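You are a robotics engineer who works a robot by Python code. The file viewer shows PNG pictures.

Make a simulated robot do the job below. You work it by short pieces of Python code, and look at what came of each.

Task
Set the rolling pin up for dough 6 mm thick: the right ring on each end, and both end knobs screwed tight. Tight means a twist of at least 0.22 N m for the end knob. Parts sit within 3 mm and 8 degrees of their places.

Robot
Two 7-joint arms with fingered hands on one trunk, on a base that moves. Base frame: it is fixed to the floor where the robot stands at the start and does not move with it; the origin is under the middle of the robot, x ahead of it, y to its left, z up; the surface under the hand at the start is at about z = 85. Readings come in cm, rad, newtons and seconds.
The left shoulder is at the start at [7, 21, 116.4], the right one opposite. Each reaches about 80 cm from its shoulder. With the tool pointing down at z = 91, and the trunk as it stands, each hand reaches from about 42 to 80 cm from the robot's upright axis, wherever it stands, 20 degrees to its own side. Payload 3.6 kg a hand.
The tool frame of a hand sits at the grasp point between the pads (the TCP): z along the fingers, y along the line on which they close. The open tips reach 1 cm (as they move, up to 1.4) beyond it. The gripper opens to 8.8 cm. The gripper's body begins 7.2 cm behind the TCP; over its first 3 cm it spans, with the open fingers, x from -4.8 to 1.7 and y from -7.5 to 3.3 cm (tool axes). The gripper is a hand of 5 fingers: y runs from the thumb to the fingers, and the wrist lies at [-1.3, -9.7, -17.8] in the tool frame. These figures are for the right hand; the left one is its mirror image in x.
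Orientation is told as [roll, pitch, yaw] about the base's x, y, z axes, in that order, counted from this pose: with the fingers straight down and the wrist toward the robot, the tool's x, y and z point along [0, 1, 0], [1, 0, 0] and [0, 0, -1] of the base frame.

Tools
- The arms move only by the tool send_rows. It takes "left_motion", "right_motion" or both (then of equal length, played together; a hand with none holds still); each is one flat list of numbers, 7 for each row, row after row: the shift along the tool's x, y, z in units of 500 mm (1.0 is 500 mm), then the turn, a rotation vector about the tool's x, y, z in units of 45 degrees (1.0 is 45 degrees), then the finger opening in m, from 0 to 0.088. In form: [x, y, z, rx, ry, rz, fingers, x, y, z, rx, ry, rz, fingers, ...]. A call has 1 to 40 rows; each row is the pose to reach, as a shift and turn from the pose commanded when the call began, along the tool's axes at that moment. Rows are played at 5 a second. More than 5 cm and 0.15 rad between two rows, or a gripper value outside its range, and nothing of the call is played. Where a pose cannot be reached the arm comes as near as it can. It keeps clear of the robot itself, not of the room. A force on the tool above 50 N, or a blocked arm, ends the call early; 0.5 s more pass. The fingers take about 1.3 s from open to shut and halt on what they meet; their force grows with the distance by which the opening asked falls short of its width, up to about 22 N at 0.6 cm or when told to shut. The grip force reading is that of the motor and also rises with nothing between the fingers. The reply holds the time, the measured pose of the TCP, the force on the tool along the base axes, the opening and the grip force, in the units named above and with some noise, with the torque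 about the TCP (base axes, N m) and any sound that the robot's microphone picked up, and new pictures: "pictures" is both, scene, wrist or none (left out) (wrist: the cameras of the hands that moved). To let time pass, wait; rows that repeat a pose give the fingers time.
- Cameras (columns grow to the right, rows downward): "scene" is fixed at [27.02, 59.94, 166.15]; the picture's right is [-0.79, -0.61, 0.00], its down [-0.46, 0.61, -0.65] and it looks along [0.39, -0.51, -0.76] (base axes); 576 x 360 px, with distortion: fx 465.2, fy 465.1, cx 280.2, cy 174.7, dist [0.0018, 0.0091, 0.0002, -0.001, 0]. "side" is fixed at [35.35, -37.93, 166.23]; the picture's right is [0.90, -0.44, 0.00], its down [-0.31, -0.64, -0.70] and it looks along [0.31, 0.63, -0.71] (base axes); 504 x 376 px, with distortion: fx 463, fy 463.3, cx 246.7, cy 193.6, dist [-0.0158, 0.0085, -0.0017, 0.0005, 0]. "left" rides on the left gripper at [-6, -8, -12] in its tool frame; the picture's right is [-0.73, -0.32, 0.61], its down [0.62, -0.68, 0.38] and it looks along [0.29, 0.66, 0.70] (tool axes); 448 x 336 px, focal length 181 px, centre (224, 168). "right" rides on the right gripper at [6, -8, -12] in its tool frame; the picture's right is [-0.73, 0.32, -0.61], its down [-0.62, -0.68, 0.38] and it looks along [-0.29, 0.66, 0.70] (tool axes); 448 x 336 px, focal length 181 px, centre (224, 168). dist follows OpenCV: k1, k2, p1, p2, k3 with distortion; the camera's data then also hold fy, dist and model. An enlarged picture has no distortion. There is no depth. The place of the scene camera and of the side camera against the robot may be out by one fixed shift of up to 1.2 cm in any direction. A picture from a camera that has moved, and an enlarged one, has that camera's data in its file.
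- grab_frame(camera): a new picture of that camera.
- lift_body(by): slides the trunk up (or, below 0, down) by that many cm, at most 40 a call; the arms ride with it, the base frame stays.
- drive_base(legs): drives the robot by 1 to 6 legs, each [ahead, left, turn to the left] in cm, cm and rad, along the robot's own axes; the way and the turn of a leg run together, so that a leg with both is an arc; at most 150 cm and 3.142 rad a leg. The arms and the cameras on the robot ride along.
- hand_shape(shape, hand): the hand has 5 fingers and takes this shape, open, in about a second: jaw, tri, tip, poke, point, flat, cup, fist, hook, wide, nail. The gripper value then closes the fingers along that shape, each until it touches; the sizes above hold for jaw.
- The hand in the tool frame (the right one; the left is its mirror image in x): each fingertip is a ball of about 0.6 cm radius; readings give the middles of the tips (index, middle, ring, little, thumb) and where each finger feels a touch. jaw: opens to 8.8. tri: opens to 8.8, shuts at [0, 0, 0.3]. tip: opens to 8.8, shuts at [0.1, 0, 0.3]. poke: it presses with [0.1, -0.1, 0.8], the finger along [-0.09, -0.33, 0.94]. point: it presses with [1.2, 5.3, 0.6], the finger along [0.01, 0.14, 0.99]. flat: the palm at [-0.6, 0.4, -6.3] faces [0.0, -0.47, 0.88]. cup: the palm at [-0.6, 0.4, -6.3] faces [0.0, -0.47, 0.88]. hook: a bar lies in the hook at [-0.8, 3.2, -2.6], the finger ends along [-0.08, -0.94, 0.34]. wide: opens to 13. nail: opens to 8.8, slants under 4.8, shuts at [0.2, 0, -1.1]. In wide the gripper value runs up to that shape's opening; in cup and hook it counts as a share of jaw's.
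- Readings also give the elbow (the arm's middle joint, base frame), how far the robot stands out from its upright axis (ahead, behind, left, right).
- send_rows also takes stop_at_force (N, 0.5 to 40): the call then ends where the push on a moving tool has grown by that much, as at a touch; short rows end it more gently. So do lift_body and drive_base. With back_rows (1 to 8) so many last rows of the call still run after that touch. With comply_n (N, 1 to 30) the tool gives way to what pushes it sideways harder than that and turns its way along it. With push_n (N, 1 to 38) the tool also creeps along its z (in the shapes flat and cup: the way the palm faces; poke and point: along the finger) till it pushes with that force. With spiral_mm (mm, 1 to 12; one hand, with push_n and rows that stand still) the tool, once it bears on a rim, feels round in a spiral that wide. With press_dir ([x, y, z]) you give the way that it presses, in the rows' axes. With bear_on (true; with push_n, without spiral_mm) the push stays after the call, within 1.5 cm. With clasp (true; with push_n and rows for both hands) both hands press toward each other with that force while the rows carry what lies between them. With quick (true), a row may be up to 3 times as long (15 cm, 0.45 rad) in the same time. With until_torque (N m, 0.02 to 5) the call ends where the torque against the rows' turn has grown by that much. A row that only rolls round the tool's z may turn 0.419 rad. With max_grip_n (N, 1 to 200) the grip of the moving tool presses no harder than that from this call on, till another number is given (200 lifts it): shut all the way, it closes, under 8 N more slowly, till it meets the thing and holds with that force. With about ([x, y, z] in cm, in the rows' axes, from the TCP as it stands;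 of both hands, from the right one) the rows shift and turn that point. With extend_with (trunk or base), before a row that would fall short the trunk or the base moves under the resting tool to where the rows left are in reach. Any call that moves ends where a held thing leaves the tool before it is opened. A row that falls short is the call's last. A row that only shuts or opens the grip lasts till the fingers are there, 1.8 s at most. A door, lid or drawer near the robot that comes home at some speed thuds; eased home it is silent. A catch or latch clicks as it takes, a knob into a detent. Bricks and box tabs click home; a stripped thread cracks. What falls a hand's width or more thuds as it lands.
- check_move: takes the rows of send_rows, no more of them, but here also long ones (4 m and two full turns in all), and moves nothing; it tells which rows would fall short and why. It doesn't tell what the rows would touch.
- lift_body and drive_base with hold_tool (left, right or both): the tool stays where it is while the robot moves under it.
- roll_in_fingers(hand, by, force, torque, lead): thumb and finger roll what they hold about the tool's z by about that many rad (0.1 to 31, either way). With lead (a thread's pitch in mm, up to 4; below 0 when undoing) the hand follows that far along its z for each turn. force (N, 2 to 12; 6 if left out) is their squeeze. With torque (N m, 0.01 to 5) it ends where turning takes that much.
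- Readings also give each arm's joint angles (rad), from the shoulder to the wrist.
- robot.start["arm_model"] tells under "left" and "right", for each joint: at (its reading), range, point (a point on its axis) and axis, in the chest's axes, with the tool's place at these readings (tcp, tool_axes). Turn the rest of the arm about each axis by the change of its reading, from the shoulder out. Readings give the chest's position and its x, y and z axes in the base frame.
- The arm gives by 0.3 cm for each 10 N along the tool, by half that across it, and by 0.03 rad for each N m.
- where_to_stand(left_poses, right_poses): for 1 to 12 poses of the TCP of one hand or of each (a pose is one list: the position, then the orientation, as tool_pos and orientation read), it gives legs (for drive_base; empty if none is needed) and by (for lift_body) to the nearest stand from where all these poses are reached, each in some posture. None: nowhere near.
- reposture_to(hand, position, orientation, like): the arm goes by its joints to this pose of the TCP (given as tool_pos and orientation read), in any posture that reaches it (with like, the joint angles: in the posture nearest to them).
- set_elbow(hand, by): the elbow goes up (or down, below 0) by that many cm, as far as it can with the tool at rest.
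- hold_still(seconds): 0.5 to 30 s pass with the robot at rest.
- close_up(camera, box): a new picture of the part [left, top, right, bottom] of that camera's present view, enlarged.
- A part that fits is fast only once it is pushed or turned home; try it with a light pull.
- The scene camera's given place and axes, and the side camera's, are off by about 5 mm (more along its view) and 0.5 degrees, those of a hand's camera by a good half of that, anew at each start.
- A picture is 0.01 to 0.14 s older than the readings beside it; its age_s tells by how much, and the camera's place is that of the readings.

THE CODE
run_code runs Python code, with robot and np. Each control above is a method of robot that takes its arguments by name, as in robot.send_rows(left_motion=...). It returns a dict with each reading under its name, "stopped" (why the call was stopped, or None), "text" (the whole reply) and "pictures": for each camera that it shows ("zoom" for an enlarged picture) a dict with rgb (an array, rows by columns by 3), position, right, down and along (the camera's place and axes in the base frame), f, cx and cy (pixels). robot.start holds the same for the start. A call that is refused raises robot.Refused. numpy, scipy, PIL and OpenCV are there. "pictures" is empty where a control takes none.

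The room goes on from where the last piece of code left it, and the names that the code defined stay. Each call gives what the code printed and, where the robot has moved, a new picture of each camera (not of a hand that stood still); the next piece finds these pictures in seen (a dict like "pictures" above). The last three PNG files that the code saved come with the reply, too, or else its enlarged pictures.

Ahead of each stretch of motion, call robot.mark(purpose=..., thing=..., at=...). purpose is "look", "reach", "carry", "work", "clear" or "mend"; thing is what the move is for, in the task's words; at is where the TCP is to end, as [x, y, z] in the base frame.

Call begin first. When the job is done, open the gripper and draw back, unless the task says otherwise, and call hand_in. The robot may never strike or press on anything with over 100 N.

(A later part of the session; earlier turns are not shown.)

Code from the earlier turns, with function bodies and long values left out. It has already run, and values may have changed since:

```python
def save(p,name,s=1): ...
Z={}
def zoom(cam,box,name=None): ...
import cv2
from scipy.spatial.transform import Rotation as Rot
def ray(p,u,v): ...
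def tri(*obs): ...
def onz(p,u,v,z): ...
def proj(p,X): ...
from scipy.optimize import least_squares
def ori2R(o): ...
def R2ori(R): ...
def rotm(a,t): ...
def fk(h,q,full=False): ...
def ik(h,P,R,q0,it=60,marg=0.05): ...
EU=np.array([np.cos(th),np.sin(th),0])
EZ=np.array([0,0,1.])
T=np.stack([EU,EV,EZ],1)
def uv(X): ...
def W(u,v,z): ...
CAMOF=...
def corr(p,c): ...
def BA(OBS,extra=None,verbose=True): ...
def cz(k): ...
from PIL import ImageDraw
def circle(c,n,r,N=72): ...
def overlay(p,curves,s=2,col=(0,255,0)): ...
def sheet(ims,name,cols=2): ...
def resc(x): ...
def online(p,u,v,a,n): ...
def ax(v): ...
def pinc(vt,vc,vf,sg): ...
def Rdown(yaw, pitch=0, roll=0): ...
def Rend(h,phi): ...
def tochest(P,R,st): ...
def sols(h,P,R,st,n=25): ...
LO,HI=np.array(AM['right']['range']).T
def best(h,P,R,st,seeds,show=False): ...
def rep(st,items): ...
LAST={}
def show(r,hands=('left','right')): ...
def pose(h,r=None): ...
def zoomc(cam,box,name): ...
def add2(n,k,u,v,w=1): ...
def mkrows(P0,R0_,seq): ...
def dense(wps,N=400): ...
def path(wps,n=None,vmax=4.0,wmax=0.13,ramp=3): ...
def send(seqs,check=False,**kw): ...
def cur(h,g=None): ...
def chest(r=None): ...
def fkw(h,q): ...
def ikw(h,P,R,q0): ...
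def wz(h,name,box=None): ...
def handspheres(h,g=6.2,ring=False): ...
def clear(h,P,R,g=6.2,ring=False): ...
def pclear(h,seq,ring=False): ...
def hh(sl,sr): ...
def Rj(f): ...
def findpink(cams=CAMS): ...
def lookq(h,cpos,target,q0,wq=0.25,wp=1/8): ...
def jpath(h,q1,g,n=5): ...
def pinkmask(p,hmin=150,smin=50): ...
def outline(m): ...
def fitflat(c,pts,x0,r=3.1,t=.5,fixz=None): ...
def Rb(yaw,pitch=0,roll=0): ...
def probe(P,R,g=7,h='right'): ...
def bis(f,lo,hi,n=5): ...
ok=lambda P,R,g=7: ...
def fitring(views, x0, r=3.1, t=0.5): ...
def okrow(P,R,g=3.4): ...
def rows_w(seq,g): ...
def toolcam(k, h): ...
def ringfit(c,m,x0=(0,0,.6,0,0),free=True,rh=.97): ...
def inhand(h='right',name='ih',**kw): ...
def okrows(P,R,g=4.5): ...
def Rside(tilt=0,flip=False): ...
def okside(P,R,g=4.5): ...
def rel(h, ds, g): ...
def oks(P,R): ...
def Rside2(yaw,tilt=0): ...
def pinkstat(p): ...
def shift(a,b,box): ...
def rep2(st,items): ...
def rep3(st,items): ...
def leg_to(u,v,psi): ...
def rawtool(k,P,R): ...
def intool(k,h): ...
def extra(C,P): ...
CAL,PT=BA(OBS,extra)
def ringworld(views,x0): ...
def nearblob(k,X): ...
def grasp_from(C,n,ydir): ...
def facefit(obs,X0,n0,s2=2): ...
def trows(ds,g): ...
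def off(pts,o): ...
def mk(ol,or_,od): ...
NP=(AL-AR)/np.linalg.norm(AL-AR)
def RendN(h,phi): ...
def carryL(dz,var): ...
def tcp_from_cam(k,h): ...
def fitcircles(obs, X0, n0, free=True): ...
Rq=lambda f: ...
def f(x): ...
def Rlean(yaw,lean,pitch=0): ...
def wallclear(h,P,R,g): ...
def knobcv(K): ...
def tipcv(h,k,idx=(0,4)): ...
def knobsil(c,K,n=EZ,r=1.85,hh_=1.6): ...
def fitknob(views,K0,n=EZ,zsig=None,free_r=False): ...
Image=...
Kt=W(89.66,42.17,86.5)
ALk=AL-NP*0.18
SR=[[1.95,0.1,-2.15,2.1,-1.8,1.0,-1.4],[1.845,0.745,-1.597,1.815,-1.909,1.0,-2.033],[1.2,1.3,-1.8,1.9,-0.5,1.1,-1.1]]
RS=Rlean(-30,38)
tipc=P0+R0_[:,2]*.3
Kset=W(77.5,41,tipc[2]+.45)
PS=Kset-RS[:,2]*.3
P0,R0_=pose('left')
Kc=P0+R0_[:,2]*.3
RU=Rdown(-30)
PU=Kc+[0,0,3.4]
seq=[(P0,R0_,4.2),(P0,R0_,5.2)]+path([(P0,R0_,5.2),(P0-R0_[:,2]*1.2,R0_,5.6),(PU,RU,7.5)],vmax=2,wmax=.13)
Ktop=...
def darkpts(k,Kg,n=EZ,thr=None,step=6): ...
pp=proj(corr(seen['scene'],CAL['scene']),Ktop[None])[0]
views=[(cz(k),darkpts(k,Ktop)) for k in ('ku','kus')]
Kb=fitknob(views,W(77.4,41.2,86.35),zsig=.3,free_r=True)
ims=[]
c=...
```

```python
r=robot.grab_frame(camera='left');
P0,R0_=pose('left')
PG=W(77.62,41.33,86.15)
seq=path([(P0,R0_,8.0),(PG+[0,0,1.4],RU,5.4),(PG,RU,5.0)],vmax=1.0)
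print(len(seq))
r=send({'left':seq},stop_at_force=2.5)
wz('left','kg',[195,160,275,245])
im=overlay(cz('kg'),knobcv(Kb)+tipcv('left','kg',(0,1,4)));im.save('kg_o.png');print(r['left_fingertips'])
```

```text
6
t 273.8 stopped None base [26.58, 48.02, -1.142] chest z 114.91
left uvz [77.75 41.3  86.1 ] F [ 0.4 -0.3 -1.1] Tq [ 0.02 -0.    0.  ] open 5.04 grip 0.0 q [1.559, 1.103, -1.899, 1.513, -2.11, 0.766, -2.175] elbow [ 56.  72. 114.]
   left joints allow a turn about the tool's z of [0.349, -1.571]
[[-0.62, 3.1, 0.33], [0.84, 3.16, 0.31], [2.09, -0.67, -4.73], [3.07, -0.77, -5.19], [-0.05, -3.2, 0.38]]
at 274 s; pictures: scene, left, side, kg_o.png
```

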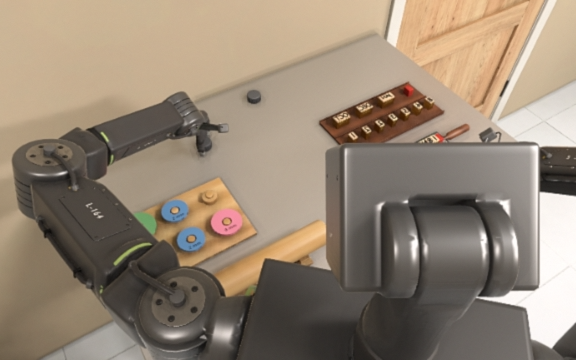

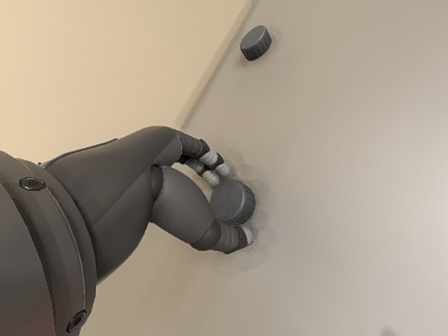

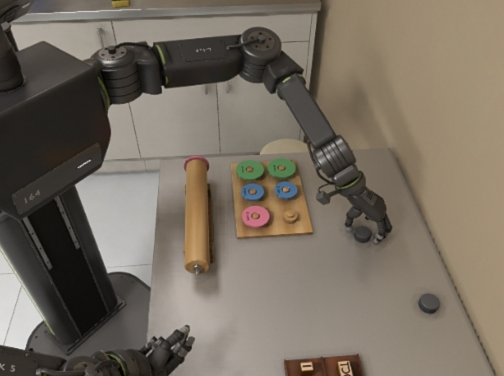

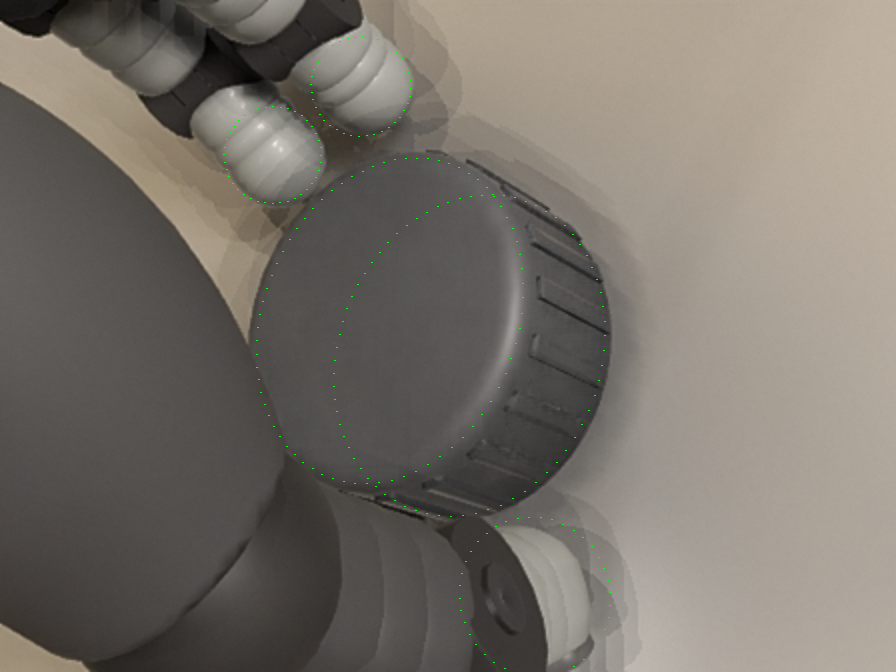

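```python
r=robot.send_rows(left_motion=trows([[0,0,0]]*3,2.4),max_grip_n=7);show(r,['left']);print(r['left_fingertips'])
wz('left','kg1',[195,160,275,245]);TC1=toolcam('kg1','left');PG1,RG1=pose('left')
im=overlay(cz('kg1'),knobcv(Kb)+tipcv('left','kg1',(0,1,4)));im.save('kg1_o.png')
print('knob top in tool',RG1.T@(Kb-PG1),'table normal in tool',RG1.T@EZ)
```

```text
t 275.3 stopped None base [26.58, 48.02, -1.142] chest z 114.91
left uvz [77.74 41.27 86.09] F [-0.6  0.3  0. ] Tq [ 0.02 -0.02  0.02] open 2.97 grip 6.7 q [1.559, 1.103, -1.899, 1.513, -2.11, 0.766, -2.173] elbow [ 56.  72. 114.]
   left_mean force [-0.12, 0.06, 0.03]
   left_touch [[-0.56, 1.65, 0.26], [0.61, 1.69, 0.24], None, None, [-0.12, -1.69, 0.21]]
   right_mean force [0.0, 0.0, 0.14]
   left joints allow a turn about the tool's z of [0.349, -1.571]
[[-0.67, 2.03, 0.32], [0.71, 2.06, 0.31], [2.16, -0.6, -5.19], [2.99, -0.77, -5.71], [-0.02, -2.08, 0.18]]
knob top in tool [-0.015 -0.133 -0.391] table normal in tool [-0.004  0.003 -1.   ]
at 275 s; pictures: scene, left, side, kg1_o.png
```

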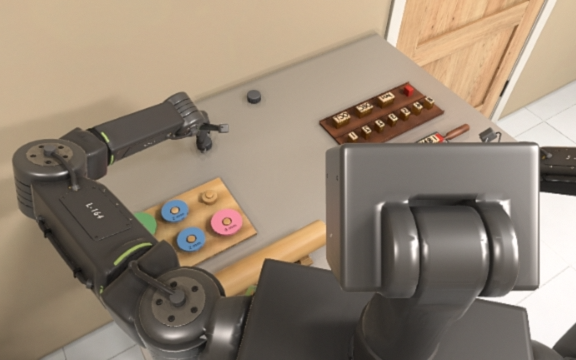

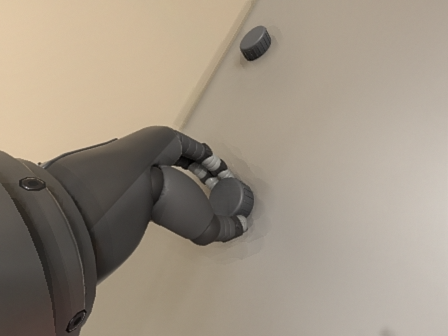

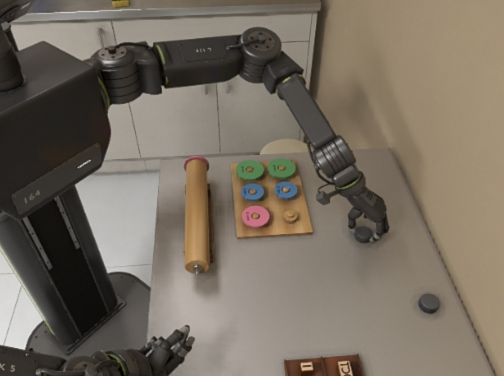

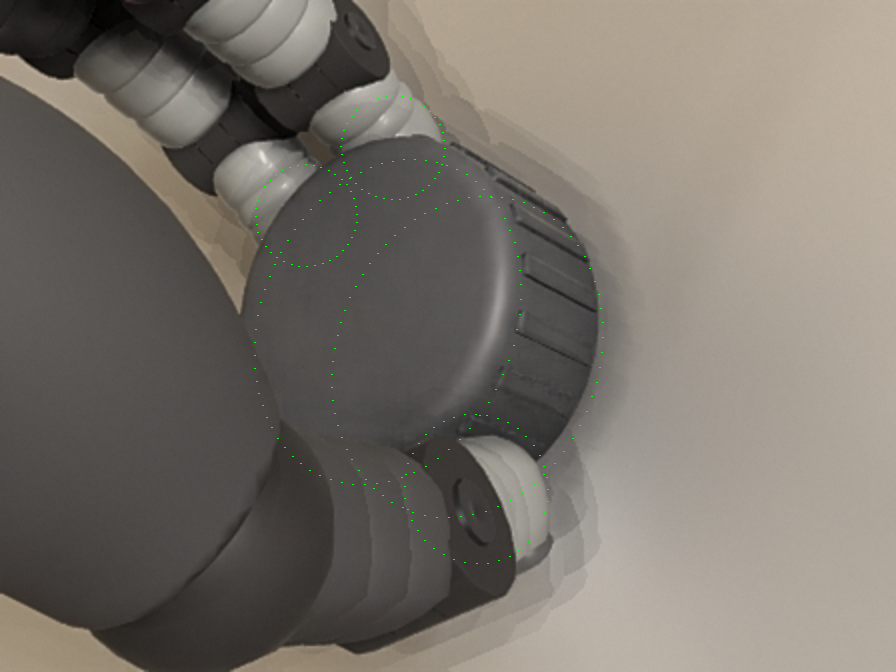

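```python
ST=(6.9,54.0,-21,114.9)
def fk_st(h,q,st):
    u0,v0,psi,zc=st;B=T@Rot.from_euler('z',np.radians(psi)).as_matrix();P,R,pts,axs=fk(h,q,True)
    return W(u0,v0,zc)+B@P,B@R,W(u0,v0,zc)+pts@B.T
q0=np.array(LAST['r']['right_joint angles'])
for tgt,Rt in ((W(41,47,99),Rdown(0,20)),(W(39,45,102),Rdown(0,25))):
  q1=best('right',tgt,Rt,ST,SR)[1];print(q1)
  for f in np.linspace(0,1,11):
    P,R,pts=fk_st('right',q0+(q1-q0)*f,ST)
    print(round(f,1),np.round(uv(P),1),'wrist',np.round(uv(pts[5]),1),'elbow',np.round(uv(pts[3]),1),{k:round(float(v),1) for k,v in clear('right',P,R,3).items()})
```

```text
[ 2.23  0.13 -2.    2.07 -1.41  0.97 -1.66]
0.0 [51.3 31.2 95.4] wrist [ 43.8  15.  105.1] elbow [ 21.9   6.9 122.6] {'table': 6.3, 'board': 12.1, 'pin': 6.0, 'stamps': 9.2}
0.1 [ 48.8  17.6 100.2] wrist [ 37.7   4.7 111.2] elbow [ 12.7   4.2 126.4] {'table': 11.9, 'board': 26.7, 'pin': 17.0, 'stamps': 8.3}
0.2 [ 44.1   9.4 103.1] wrist [ 30.2  -1.5 113.2] elbow [  3.9   2.9 125.3] {'table': 14.3, 'board': 35.9, 'pin': 24.7, 'stamps': 10.7}
0.3 [ 40.7   7.1 103.1] wrist [ 25.4  -3.6 111.1] elbow [ -1.7   2.4 120.2] {'table': 13.5, 'board': 38.4, 'pin': 26.5, 'stamps': 9.9}
0.4 [ 41.   10.5 102.1] wrist [ 25.8  -1.9 107.5] elbow [ -2.5   2.2 113.3] {'table': 11.7, 'board': 34.7, 'pin': 22.8, 'stamps': 8.1}
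0.5 [ 43.8  18.5 102.7] wrist [ 30.9   3.1 105.8] elbow [  1.7   2.3 107.6] {'table': 11.6, 'board': 27.2, 'pin': 16.1, 'stamps': 8.0}
0.6 [ 45.9  29.4 105.2] wrist [ 37.4  11.2 107.8] elbow [  9.4   2.9 105.4] {'table': 13.9, 'board': 20.1, 'pin': 10.7, 'stamps': 13.0}
0.7 [ 45.1  40.6 107.3] wrist [ 41.9  21.3 112.7] elbow [ 18.2   4.7 107.9] {'table': 16.9, 'board': 17.1, 'pin': 10.7, 'stamps': 19.7}
0.8 [ 42.   48.8 106.3] wrist [ 42.6  31.9 117.4] elbow [ 25.4   8.3 114.7] {'table': 18.2, 'board': 16.5, 'pin': 11.8, 'stamps': 28.5}
0.9 [ 39.8  51.3 102.3] wrist [ 40.6  40.6 119.6] elbow [ 29.1  14.1 123.8] {'table': 15.2, 'board': 15.2, 'pin': 8.3, 'stamps': 33.8}
1.0 [41.1 46.9 99. ] wrist [ 38.2  45.6 119. ] elbow [ 28.5  21.7 132.9] {'table': 12.5, 'board': 12.0, 'pin': 5.8, 'stamps': 31.8}
[ 2.36  0.19 -2.04  2.09 -1.17  0.95 -1.85]
0.0 [51.3 31.2 95.4] wrist [ 43.8  15.  105.1] elbow [ 21.9   6.9 122.6] {'table': 6.3, 'board': 12.1, 'pin': 6.0, 'stamps': 9.2}
0.1 [ 49.1  17.8 100.9] wrist [ 37.8   4.8 111.6] elbow [ 12.7   4.3 126.7] {'table': 12.5, 'board': 26.8, 'pin': 17.2, 'stamps': 8.8}
0.2 [ 44.4   9.6 104.5] wrist [ 30.3  -1.3 114.1] elbow [  3.8   3.1 125.8] {'table': 15.5, 'board': 36.2, 'pin': 25.0, 'stamps': 11.9}
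0.3 [ 41.1   7.3 105.3] wrist [ 25.5  -3.5 112.4] elbow [ -1.8   2.6 120.8] {'table': 15.4, 'board': 38.9, 'pin': 27.1, 'stamps': 11.8}
0.4 [ 41.3  10.6 105.1] wrist [ 25.9  -2.  109.2] elbow [ -2.7   2.2 114.1] {'table': 14.3, 'board': 35.8, 'pin': 24.0, 'stamps': 10.6}
0.5 [ 43.7  18.3 106.3] wrist [ 30.8   2.8 107.9] elbow [  1.5   2.  108.7] {'table': 14.8, 'board': 29.2, 'pin': 18.4, 'stamps': 11.2}
0.6 [ 45.3  29.  109.1] wrist [ 37.1  10.5 110.3] elbow [  9.2   2.3 107. ] {'table': 17.5, 'board': 23.5, 'pin': 13.6, 'stamps': 15.9}
0.7 [ 43.9  40.  111.1] wrist [ 41.3  20.3 115.3] elbow [ 17.6   3.9 110.1] {'table': 20.5, 'board': 20.5, 'pin': 14.0, 'stamps': 22.0}
0.8 [ 40.5  48.  109.8] wrist [ 41.9  30.5 120. ] elbow [ 24.2   7.4 117.3] {'table': 21.4, 'board': 19.9, 'pin': 14.8, 'stamps': 30.1}
0.9 [ 38.1  50.  105.3] wrist [ 40.   38.9 122.3] elbow [ 27.   13.1 126.8] {'table': 18.1, 'board': 18.6, 'pin': 11.3, 'stamps': 34.1}
1.0 [ 39.2  44.9 102. ] wrist [ 37.9  43.5 122.2] elbow [ 25.4  20.8 135.8] {'table': 15.3, 'board': 15.4, 'pin': 8.4, 'stamps': 31.4}
at 275 s; pictures: none, as the robot has not moved
```

```python
RK=RendN('left',68)
Pa=ALk+NP*6.5+[0,0,8.5]
p,rr=tochest(Pa,RK,ST);c,A=chest()
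Pb,Rb_=c+A@p,A@rr
print(uv(Pb))
P0,R0_=pose('left');q0=np.array(LAST['r']['left_joint angles'])
b=best('left',Pa,RK,ST,[[1.13,1.55,-1.88,1.96,-0.34,1.23,-0.93]]);print(b)
Pl=P0+[0,0,4]-EU*1.0
ql,e=ikw('left',Pl,R0_,q0)
qe,e=ikw('left',Pb,Rb_,[1.4,1.5,-1.9,1.96,-0.5,1.23,-1.1]);print(np.round(qe,2),e)
d=P0-fkw('left',q0)[0]
mid=[]
for f in (.2,.4,.6,.8):
    P,R=fkw('left',ql+(qe-ql)*f);print(f,np.round(uv(P),1));mid.append((P+d,R,2.4))
wps=[(P0,R0_,2.4),(P0+[0,0,2.5],R0_,2.4)]+[(P+[0,0,max(0,96-P[2])],R,g) for P,R,g in mid]+[(Pb,Rb_,2.4)]
seqA=path(wps,vmax=3.5,wmax=.13);print(len(seqA));pclear('left',seqA)
print(send({'left':seqA},check=True)['text'])
```

```text
[45.361 56.262 97.499]
(np.float64(0.03), array([-0.13,  2.02, -0.74,  2.04, -0.01,  1.38, -1.26]), array([ 10.,  50., 126.]))
[-0.15  2.03 -0.74  2.05 -0.    1.36 -1.27] 0.01273331510966048
0.2 [66.2 48.2 81.9]
0.4 [57.1 54.2 81.3]
0.6 [51.  57.9 85.5]
0.8 [47.4 58.6 91.7]
27
left table [1.  3.1 5.7 7.3 8.2 8.8 9.1 9.1 9.  8.9 8.8 8.7 8.7 8.7 8.7 8.6 8.3 8.  7.7 7.5 7.4 7.4 7.7 8.2 8.1 7.6 7.4]
left board [8.1 8.6 8.1 7.6 7.4 7.7 7.2 6.8 6.6 6.5 6.4 6.3 6.3 6.3 6.2 6.2 5.9 5.6 5.3 5.1 5.  5.  5.4 6.2 5.7 5.2 5. ]
left pin [22.7 23.6 25.  26.2 26.5 24.7 23.1 21.6 20.2 18.7 17.2 15.6 14.3 12.8 11.2  9.7  8.4  7.3  6.4  5.6  5.   4.5  4.   3.9  4.   4.   4.1]
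left stamps [26.1 26.5 27.2 28.3 29.5 30.8 32.  33.2 34.2 35.4 36.8 38.1 39.3 40.4 41.4 42.4 43.  43.3 43.6 43.8 43.9 43.7 43.3 42.9 42.3 41.9 41.7]
left hand would fall short: row 12, 13, 14, 15, 16, 17, 18, 19, 20, 21, 22, 23, 24, 25, 26, 27 (row 12: joint 6 at its end (1 is at the shoulder); short by 0.9 cm and 0.052 rad; another posture of the arm reaches the last pose; with extend_with the robot looks for a place from which the rows are in reach)
left fingertips at the last pose, as now bent (base frame): [[61.1, 37.0, 96.2], [60.7, 37.4, 97.6], [66.0, 39.9, 99.9], [66.2, 40.4, 100.7], [63.8, 34.5, 98.4]]
at 275 s; pictures: scene, side
```

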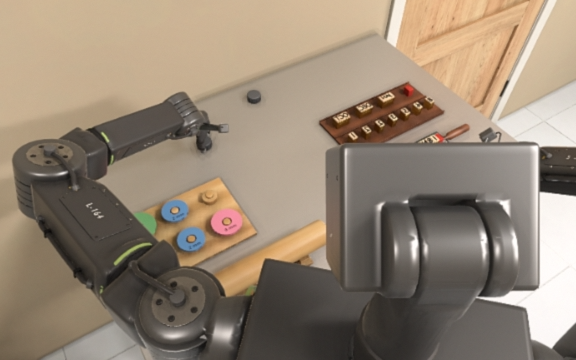

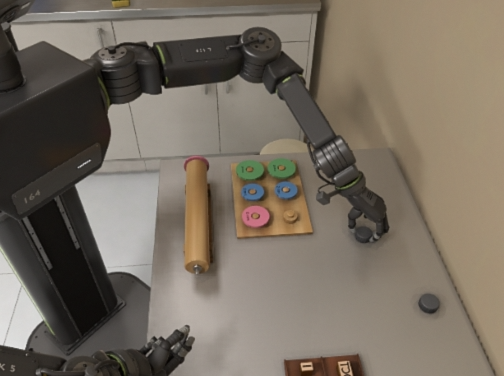

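```python
SL2=[[1.13,1.55,-1.88,1.96,-0.34,1.23,-0.93],[1.2,1.3,-1.8,1.9,-0.5,1.1,-1.1]]
for zc in (115,120,125):
    st=(6.9,54,-21,zc);print(zc)
    for phi in (90,70,40,10): print('  L',phi,best('left',ALk+NP*.8,RendN('left',phi),st,SL2))
    print('  pre',best('left',ALk+NP*6.5+[0,0,6],RendN('left',60),st,SL2))
    print('  R',best('right',W(41,47,89.3),Rdown(0,20),st,SR))
```

```text
115
  L 90 (np.float64(0.03), array([ 1.19,  1.45, -2.03,  1.84, -0.16,  1.39, -0.8 ]), array([ 12.,  51., 112.]))
  L 70 (np.float64(0.19), array([ 1.13,  1.55, -1.88,  1.96, -0.34,  1.22, -0.94]), array([  9.,  52., 113.]))
  L 40 (np.float64(0.36), array([-0.04,  1.75, -0.78,  2.15, -0.34,  0.85, -1.4 ]), array([  9.,  52., 118.]))
  L 10 (np.float64(0.19), array([ 1.07,  1.83, -1.84,  2.32, -0.72,  0.57, -1.54]), array([  2.,  51., 117.]))
  pre (np.float64(0.14), array([-0.11,  1.97, -0.78,  2.04, -0.08,  1.27, -1.36]), array([ 10.,  50., 125.]))
  R (np.float64(0.45), array([ 1.99,  0.06, -2.11,  2.07, -1.76,  0.94, -1.45]), array([ 35., -20., 126.]))
120
  L 90 (np.float64(0.02), array([ 1.03,  1.33, -1.99,  1.69, -0.14,  1.39, -0.93]), array([ 15.,  50., 114.]))
  L 70 (np.float64(0.22), array([ 1.05,  1.43, -1.95,  1.82, -0.3 ,  1.2 , -1.09]), array([ 12.,  51., 116.]))
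  L 40 (np.float64(0.48), array([ 0.65,  1.58, -1.51,  2.03, -0.5 ,  0.86, -1.36]), array([  8.,  52., 118.]))
  L 10 (np.float64(0.31), array([ 0.79,  1.69, -1.73,  2.21, -0.52,  0.46, -1.82]), array([  6.,  52., 120.]))
  pre (np.float64(0.18), array([-0.19,  1.8 , -0.72,  1.95, -0.2 ,  1.24, -1.33]), array([ 10.,  51., 125.]))
  R (np.float64(0.42), array([ 1.81,  0.05, -2.15,  2.02, -1.94,  0.98, -1.41]), array([ 37., -20., 126.]))
125
  L 90 None
  L 70 (np.float64(0.22), array([ 0.98,  1.29, -2.  ,  1.66, -0.23,  1.19, -1.23]), array([ 15.,  50., 118.]))
  L 40 (np.float64(0.58), array([ 0.69,  1.46, -1.65,  1.89, -0.45,  0.83, -1.48]), array([ 11.,  51., 120.]))
  L 10 (np.float64(0.45), array([ 0.47,  1.55, -1.52,  2.06, -0.35,  0.42, -2.05]), array([  8.,  52., 122.]))
  pre (np.float64(0.16), array([ 0.75,  1.59, -1.62,  1.83, -0.38,  1.25, -1.23]), array([  8.,  52., 123.]))
  R (np.float64(0.4), array([ 1.64,  0.05, -2.17,  1.94, -2.08,  1.02, -1.4 ]), array([ 38., -20., 126.]))
at 275 s; pictures: none, as the robot has not moved
```

```python
st=(6.9,54,-21,120.9)
q0=np.array(LAST['r']['left_joint angles'])
Ppre=ALk+NP*6.0;RK=RendN('left',66)
qe=best('left',Ppre,RK,st,SL2)[1];print(qe)
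for f in np.linspace(0,1,9):
    P,R,pts=fk_st('left',q0+(qe-q0)*f,st);print(round(f,2),np.round(uv(P),1),'elbow',np.round(uv(pts[3])),{k:round(float(v),1) for k,v in clear('left',P,R,3).items()})
print(leg_to(6.9,54,-21))
robot.mark(purpose='carry',thing='end knob',at=[float(x) for x in ALk+NP*1.2])
r=robot.lift_body(by=6);show(r,['left'])
t=r.get('left_touch');print(t)
if t and sum(x is not None for x in t)>=3:
    r=robot.drive_base(legs=[leg_to(6.9,54,-21)]);show(r)
    wz('left','kg2',[195,160,275,245]);
    sheet([Image.fromarray(Z['kg1']['rgb']),Image.fromarray(Z['kg2']['rgb'])],'kg12.png')
```

```text
[ 1.03  1.5  -1.97  1.74 -0.33  1.29 -1.22]
0.0 [76.5 70.1 92.6] elbow [ 45.  90. 120.] {'table': 6.7, 'board': 8.7, 'pin': 25.3, 'stamps': 51.1}
0.12 [70.8 71.3 88. ] elbow [ 44.  91. 119.] {'table': 1.8, 'board': 3.3, 'pin': 23.9, 'stamps': 51.9}
0.25 [64.8 72.  84.8] elbow [ 43.  92. 118.] {'table': 0.1, 'board': 3.0, 'pin': 20.6, 'stamps': 53.2}
0.38 [58.9 72.3 83. ] elbow [ 42.  93. 117.] {'table': -0.5, 'board': 2.9, 'pin': 16.1, 'stamps': 55.0}
0.5 [53.5 72.2 82.5] elbow [ 40.  95. 117.] {'table': -0.7, 'board': 2.7, 'pin': 12.2, 'stamps': 56.3}
0.62 [48.7 71.8 83.1] elbow [ 39.  96. 117.] {'table': -0.8, 'board': 2.4, 'pin': 9.1, 'stamps': 55.9}
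0.75 [45.  71.4 84.5] elbow [ 38.  97. 117.] {'table': -0.0, 'board': 4.0, 'pin': 7.1, 'stamps': 55.6}
0.88 [42.4 71.  86.6] elbow [ 36.  97. 117.] {'table': -0.6, 'board': 5.7, 'pin': 6.4, 'stamps': 55.5}
1.0 [40.9 70.8 88.9] elbow [ 35.  98. 118.] {'table': 1.9, 'board': 7.1, 'pin': 6.5, 'stamps': 55.8}
[-0.23017242282431397, -0.6041348198898842, 0.4054710556583928]
t 276.6 stopped None base [26.58, 48.02, -1.142] chest z 120.6
left uvz [77.63 41.3  92.03] F [ 0.5 -0.1 -0.6] Tq [ 0.02  0.01 -0.02] open 2.97 grip 6.3 q [1.595, 1.1, -1.948, 1.515, -2.101, 0.754, -2.162] elbow [ 57.  72. 120.]
   left_touch [[-0.62, 1.75, 0.3], [0.6, 1.69, 0.34], None, None, [-0.06, -1.76, 0.15]]
[[-0.62, 1.75, 0.3], [0.6, 1.69, 0.34], None, None, [-0.06, -1.76, 0.15]]
t 278.6 stopped None base [25.44, 47.66, -0.735] chest z 120.81
left uvz [76.45 69.72 92.16] F [-0.5  0.4  0.2] Tq [-0.01 -0.01  0.02] open 2.95 grip 6.9 q [1.597, 1.101, -1.946, 1.517, -2.1, 0.756, -2.164] elbow [ 45.  89. 120.]
right uvz [ 51.32  30.76 101.09] F [ 0.1  0.8 -0.2] Tq [-0.02  0.02  0.01] open 1.23 grip 0.1 q [-1.166, 2.475, 0.661, 1.751, 0.066, 0.572, -1.845] elbow [ 22.   7. 129.]
   left_touch [[-0.59, 1.71, 0.28], [0.74, 1.74, 0.29], None, None, [-0.12, -1.75, 0.21]]
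at 279 s; pictures: scene, right, left, side, kg12.png
```

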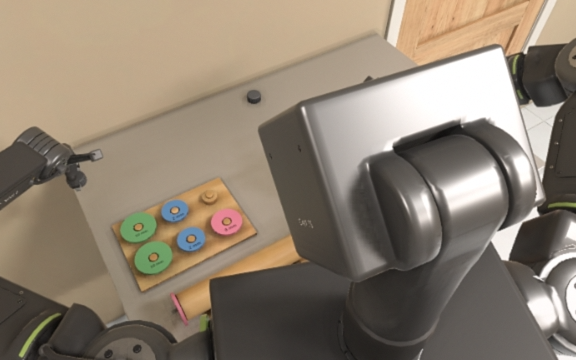

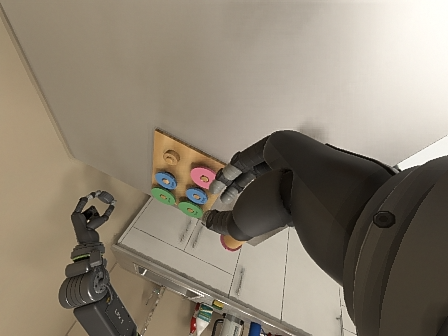

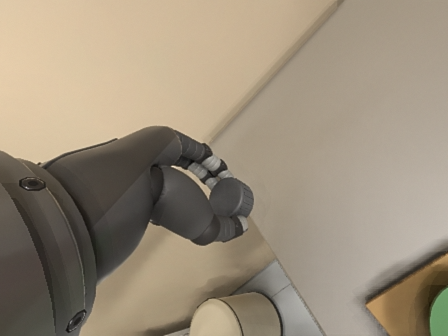

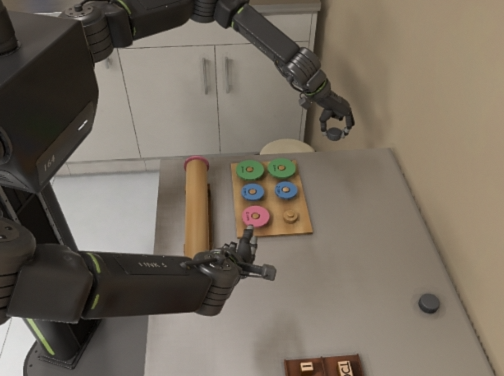

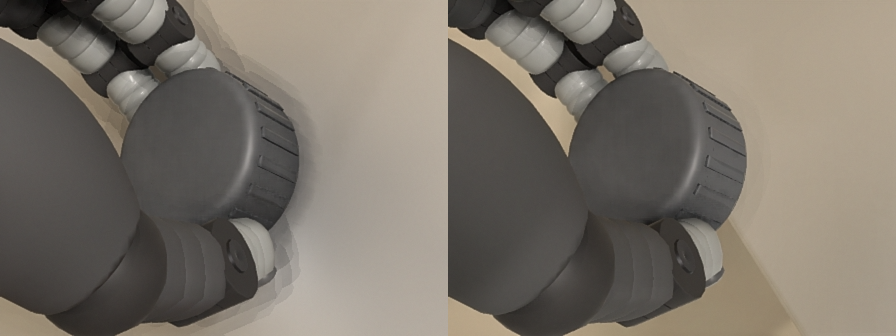

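```python
def optpath(h,q0,qe,zmin,N=7,marg=.2,extra=None):
    init=np.array([q0+(qe-q0)*f for f in np.linspace(0,1,N+2)[1:-1]])
    def f(x):
        Q=np.r_[[q0],x.reshape(N,7),[qe]];PR=[fkw(h,q) for q in Q];P=np.array([p for p,r in PR])
        o=[np.diff(Q,axis=0).ravel()*1.0,np.diff(P,axis=0).ravel()*.06,np.diff(P,2,axis=0).ravel()*.15]
        o.append(np.maximum(0,marg-np.minimum(Q-LO,HI-Q)[1:-1]).ravel()*8)
        o.append(np.array([max(0,zmin-min(clear(h,p,r,3).values())) for p,r in PR[1:-1]])*.6)
        return np.concatenate(o)
    s=least_squares(f,init.ravel(),max_nfev=40);return np.r_[[q0],s.x.reshape(N,7),[qe]]
q0=np.array(LAST['r']['left_joint angles'])
RK=RendN('left',64);Ppre=ALk+NP*5.5+[0,0,.2]
qe,e=ikw('left',Ppre,RK,qe);print(qe,e)
Q=optpath('left',q0,qe,4.5)
P0,R0_=pose('left');d=P0-fkw('left',q0)[0]
wps=[(P0,R0_,2.4)]
for i,q in enumerate(Q[1:-1]):
    P,R=fkw('left',q);print(np.round(q,2),np.round(uv(P),1));wps.append((P+d*(1-(i+1)/8),R,2.4))
wps.append((Ppre,RK,2.4))
seqA=path(wps,vmax=3.5,wmax=.135);print(len(seqA));pclear('left',seqA)
print(send({'left':seqA},check=True)['text'])
```

```text
[ 1.044  1.516 -1.957  1.758 -0.342  1.274 -1.224] 0.00022051943678666006
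[ 1.6   1.19 -1.89  1.58 -1.84  0.86 -2.02] [72.  70.2 92.9]
[ 1.58  1.28 -1.85  1.63 -1.59  0.96 -1.87] [67.8 70.6 93.4]
[ 1.55  1.37 -1.83  1.66 -1.35  1.04 -1.74] [63.5 70.9 93.7]
[ 1.49  1.45 -1.81  1.69 -1.12  1.11 -1.61] [59.1 71.1 94. ]
[ 1.41  1.52 -1.82  1.73 -0.9   1.17 -1.49] [54.6 71.2 93.9]
[ 1.31  1.57 -1.85  1.76 -0.69  1.2  -1.38] [50.2 71.1 93.3]
[ 1.18  1.59 -1.9   1.79 -0.5   1.22 -1.28] [45.7 70.7 91.9]
26
left table [6.3 6.3 6.3 6.3 6.3 6.3 6.3 6.3 6.3 6.3 6.4 6.4 6.5 6.5 6.5 6.4 6.3 6.1 5.8 5.5 5.1 4.6 3.9 3.2 2.6 2.4]
left board [8.3 7.8 7.  6.4 5.9 5.8 5.9 5.5 5.2 5.2 5.3 5.4 5.4 5.3 5.3 5.2 5.1 4.9 4.6 4.4 4.7 5.5 6.2 6.5 6.9 7.1]
left pin [25.3 25.7 26.3 27.  26.6 25.4 24.2 23.  21.9 20.7 19.6 18.5 17.4 16.3 14.9 13.4 12.  10.6  9.4  8.3  7.4  6.8  6.5  6.2  6.   6. ]
left stamps [50.8 51.1 51.9 52.7 53.7 54.7 55.3 55.4 55.4 55.5 55.6 55.7 55.8 55.9 56.  56.  56.1 56.1 56.1 56.  55.9 55.8 55.6 55.4 55.2 55.2]
every row is in reach
left fingertips at the last pose, as now bent (base frame): [[62.2, 50.9, 87.8], [61.6, 51.1, 89.2], [65.2, 55.9, 91.4], [65.1, 56.5, 92.4], [65.4, 49.7, 90.3]]
at 279 s; pictures: scene, side
```

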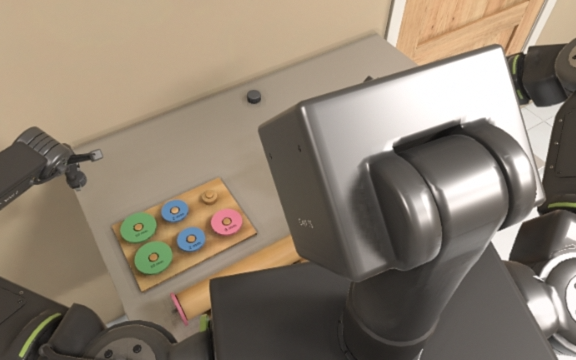

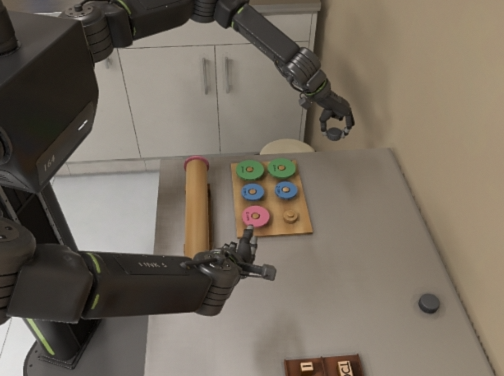

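```python
r=send({'left':seqA})
zoomc('left',[165,130,295,265],'ka');zoomc('scene',[145,275,215,335],'kac');zoomc('side',[165,120,230,180],'kas')
sheet([Image.fromarray(Z[k]['rgb']) for k in('ka','kac','kas')],'ka_sheet.png')
```

```text
t 284.2 stopped None base [25.44, 47.66, -0.736] chest z 120.78
left uvz [41.05 70.41 89.46] F [0.9 0.7 0. ] Tq [-0.02 -0.02  0.02] open 3.07 grip 4.9 q [1.127, 1.527, -2.037, 1.773, -0.347, 1.274, -1.216] elbow [ 34.  98. 118.]
   left_touch [[-0.7, 1.66, 0.35], [0.61, 1.7, 0.32], None, None, [-0.08, -1.69, 0.2]]
   left joints allow a turn about the tool's z of [1.571, -0.175]
at 284 s; pictures: scene, left, side, ka_sheet.png
```

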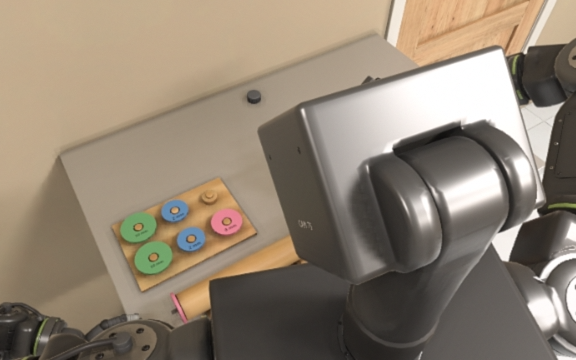

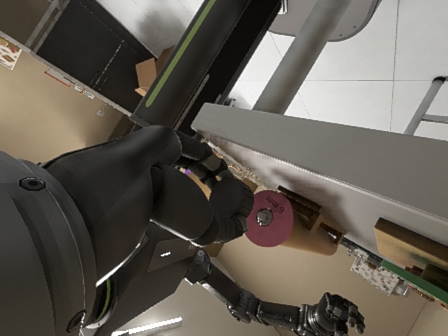

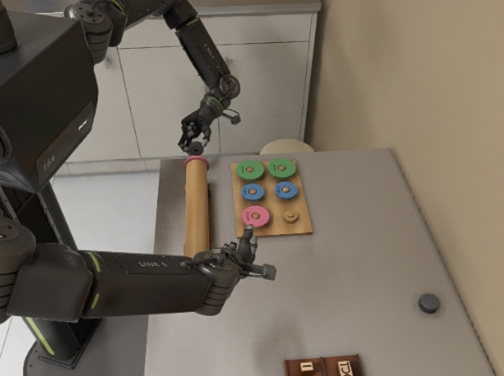

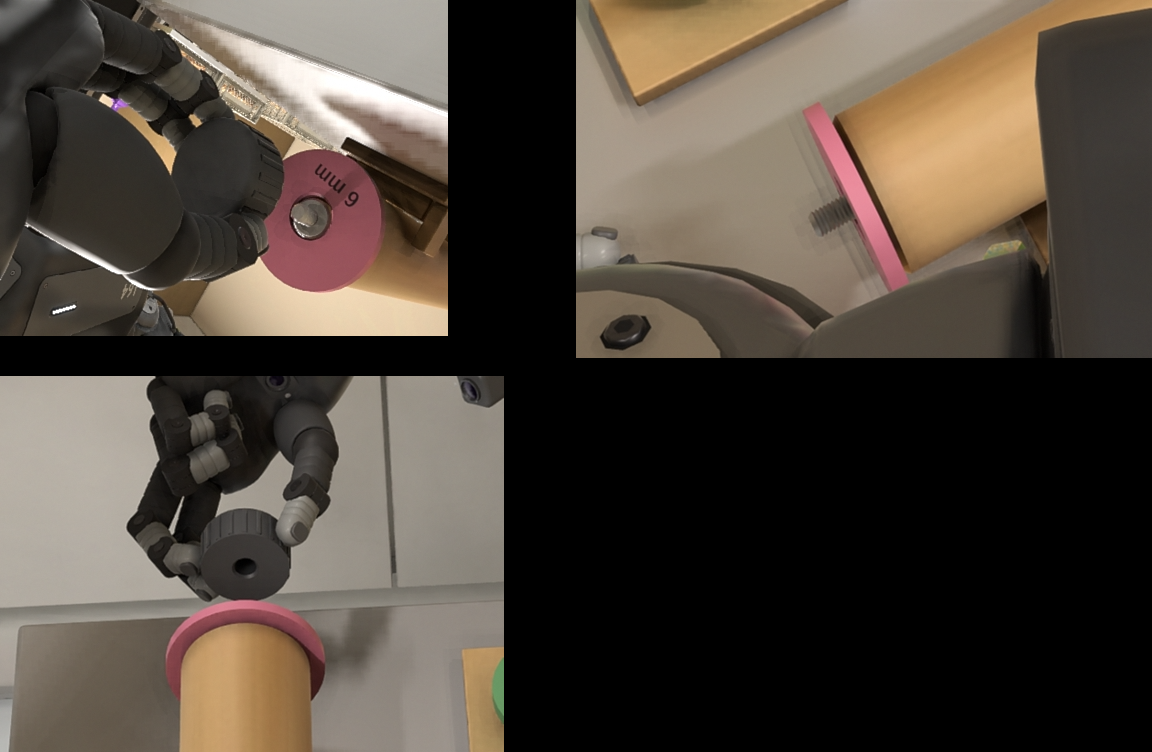

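```python
zoomc('left',[235,183,302,252],'kb');zoomc('left',[205,165,265,230],'kk');zoomc('side',[178,135,216,175],'kbs');zoomc('scene',[160,288,195,322],'kbc')
P,R=pose('left')
S0=ALk+[0,0,.2]
cv=[circle(S0,NP,.36),circle(S0-NP*1.25,NP,.9),circle(S0-NP*1.2-[0,0,.07],NP,3.1,120),circle(S0-NP*1.7-[0,0,.07],NP,3.1,120)]
Kin=np.array([0,.03,-.39]);Kw=P+R@Kin;nz=-R[:,2]
cvk=[circle(Kw-nz*.07,nz,1.72),circle(Kw-nz*1.6,nz,1.8),circle(Kw-nz*1.6,nz,.42)]
overlay(cz('kb'),cv).save('kb_o.png');overlay(cz('kbs'),cv+cvk).save('kbs_o.png');overlay(cz('kbc'),cv).save('kbc_o.png')
```

```text
at 284 s; pictures: kb_o.png, kbs_o.png, kbc_o.png
```

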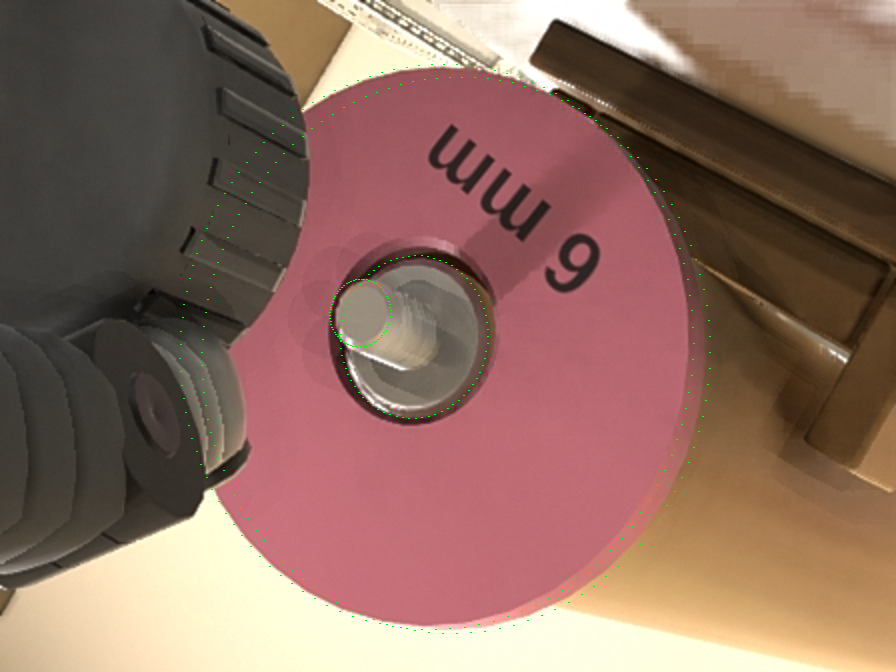

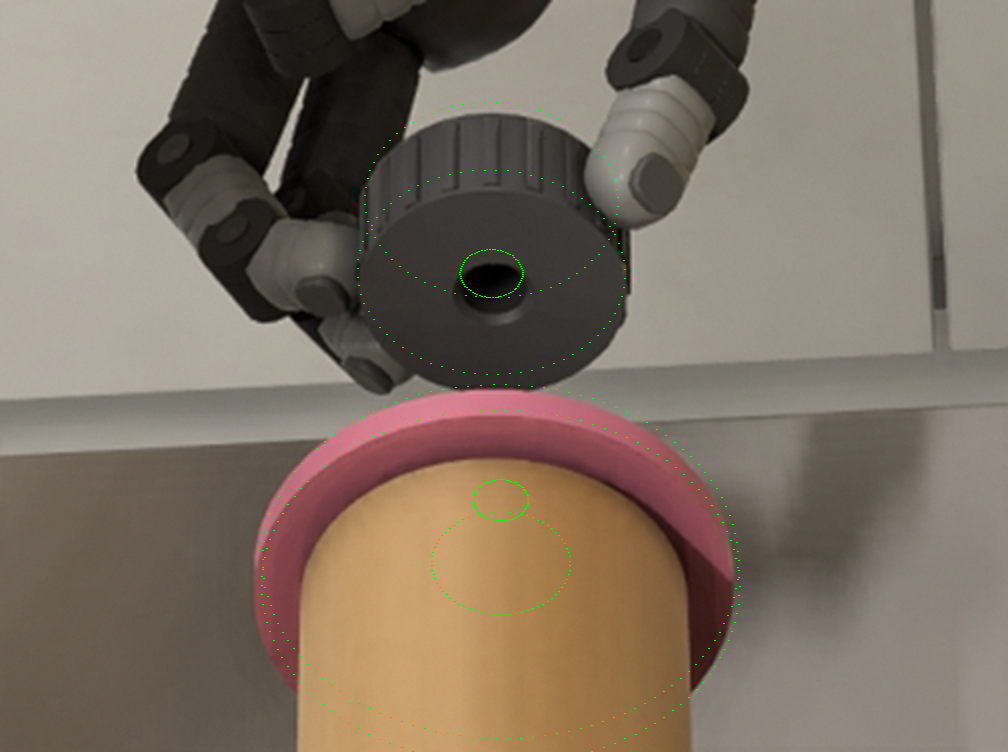

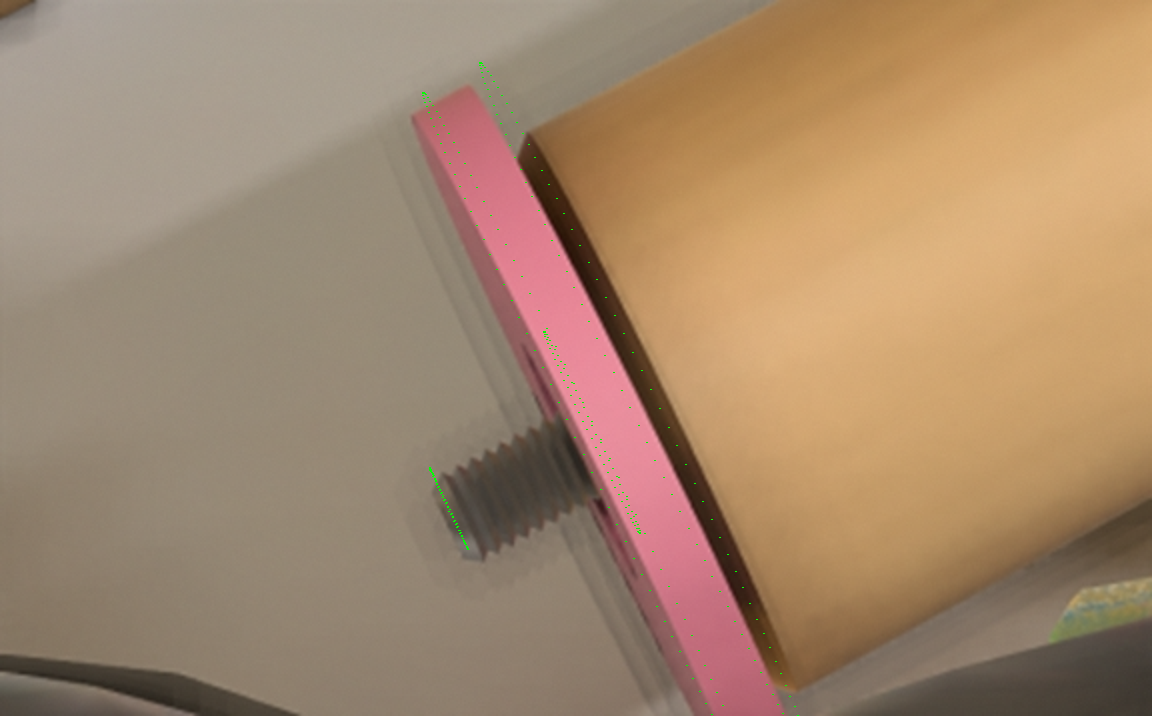

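```python
print([(k,CAMOF.get(k)) for k in list(Z)[-60:]])
```

```text
[('s16', 'scene'), ('d16', 'side'), ('l16b', 'left'), ('r16b', 'right'), ('l16c', 'left'), ('l17', 'left'), ('s17', 'scene'), ('r17', 'right'), ('d17', 'side'), ('l18', 'left'), ('r18', 'right'), ('l19', 'left'), ('r19', 'right'), ('d19', 'side'), ('l20', 'left'), ('r20', 'right'), ('d20', 'side'), ('l21', 'left'), ('r21', 'right'), ('l22', 'left'), ('l23', 'left'), ('l24', 'left'), ('l24b', 'left'), ('s24', 'scene'), ('d24', 'side'), ('l24c', 'left'), ('l25', 'left'), ('s25', 'scene'), ('d25', 'side'), ('l26', 'left'), ('s26', 'scene'), ('d26', 'side'), ('l27', 'left'), ('s27', 'scene'), ('d27', 'side'), ('d28', 'side'), ('d28b', 'side'), ('r28', 'right'), ('s29', 'scene'), ('d29', 'side'), ('l29', 'left'), ('l30', 'left'), ('d30', 'side'), ('k1in', 'left'), ('k1c', 'left'), ('k1s', 'left'), ('k1u', 'left'), ('ku', 'left'), ('kus', 'side'), ('kuc', 'scene'), ('kg', 'left'), ('kg1', 'left'), ('kg2', 'left'), ('ka', 'left'), ('kac', 'scene'), ('kas', 'side'), ('kb', 'left'), ('kk', 'left'), ('kbs', 'side'), ('kbc', 'scene')]
at 284 s; pictures: none, as the robot has not moved
```

```python
cv=[circle(S0,NP,.36),circle(S0-NP*1.2-[0,0,.07],NP,3.1,120),circle(S0-NP*1.7-[0,0,.07],NP,3.1,120)]
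sheet([overlay(cz(k),cv,s=2).resize((800,500)) if CAMOF[k]=='scene' else overlay(cz(k),cv,s=2).resize((667,500)) for k in ('s27','kac','l27','ka','d27','kas')],'cmp.png')
```

```text
at 284 s; pictures: cmp.png
```

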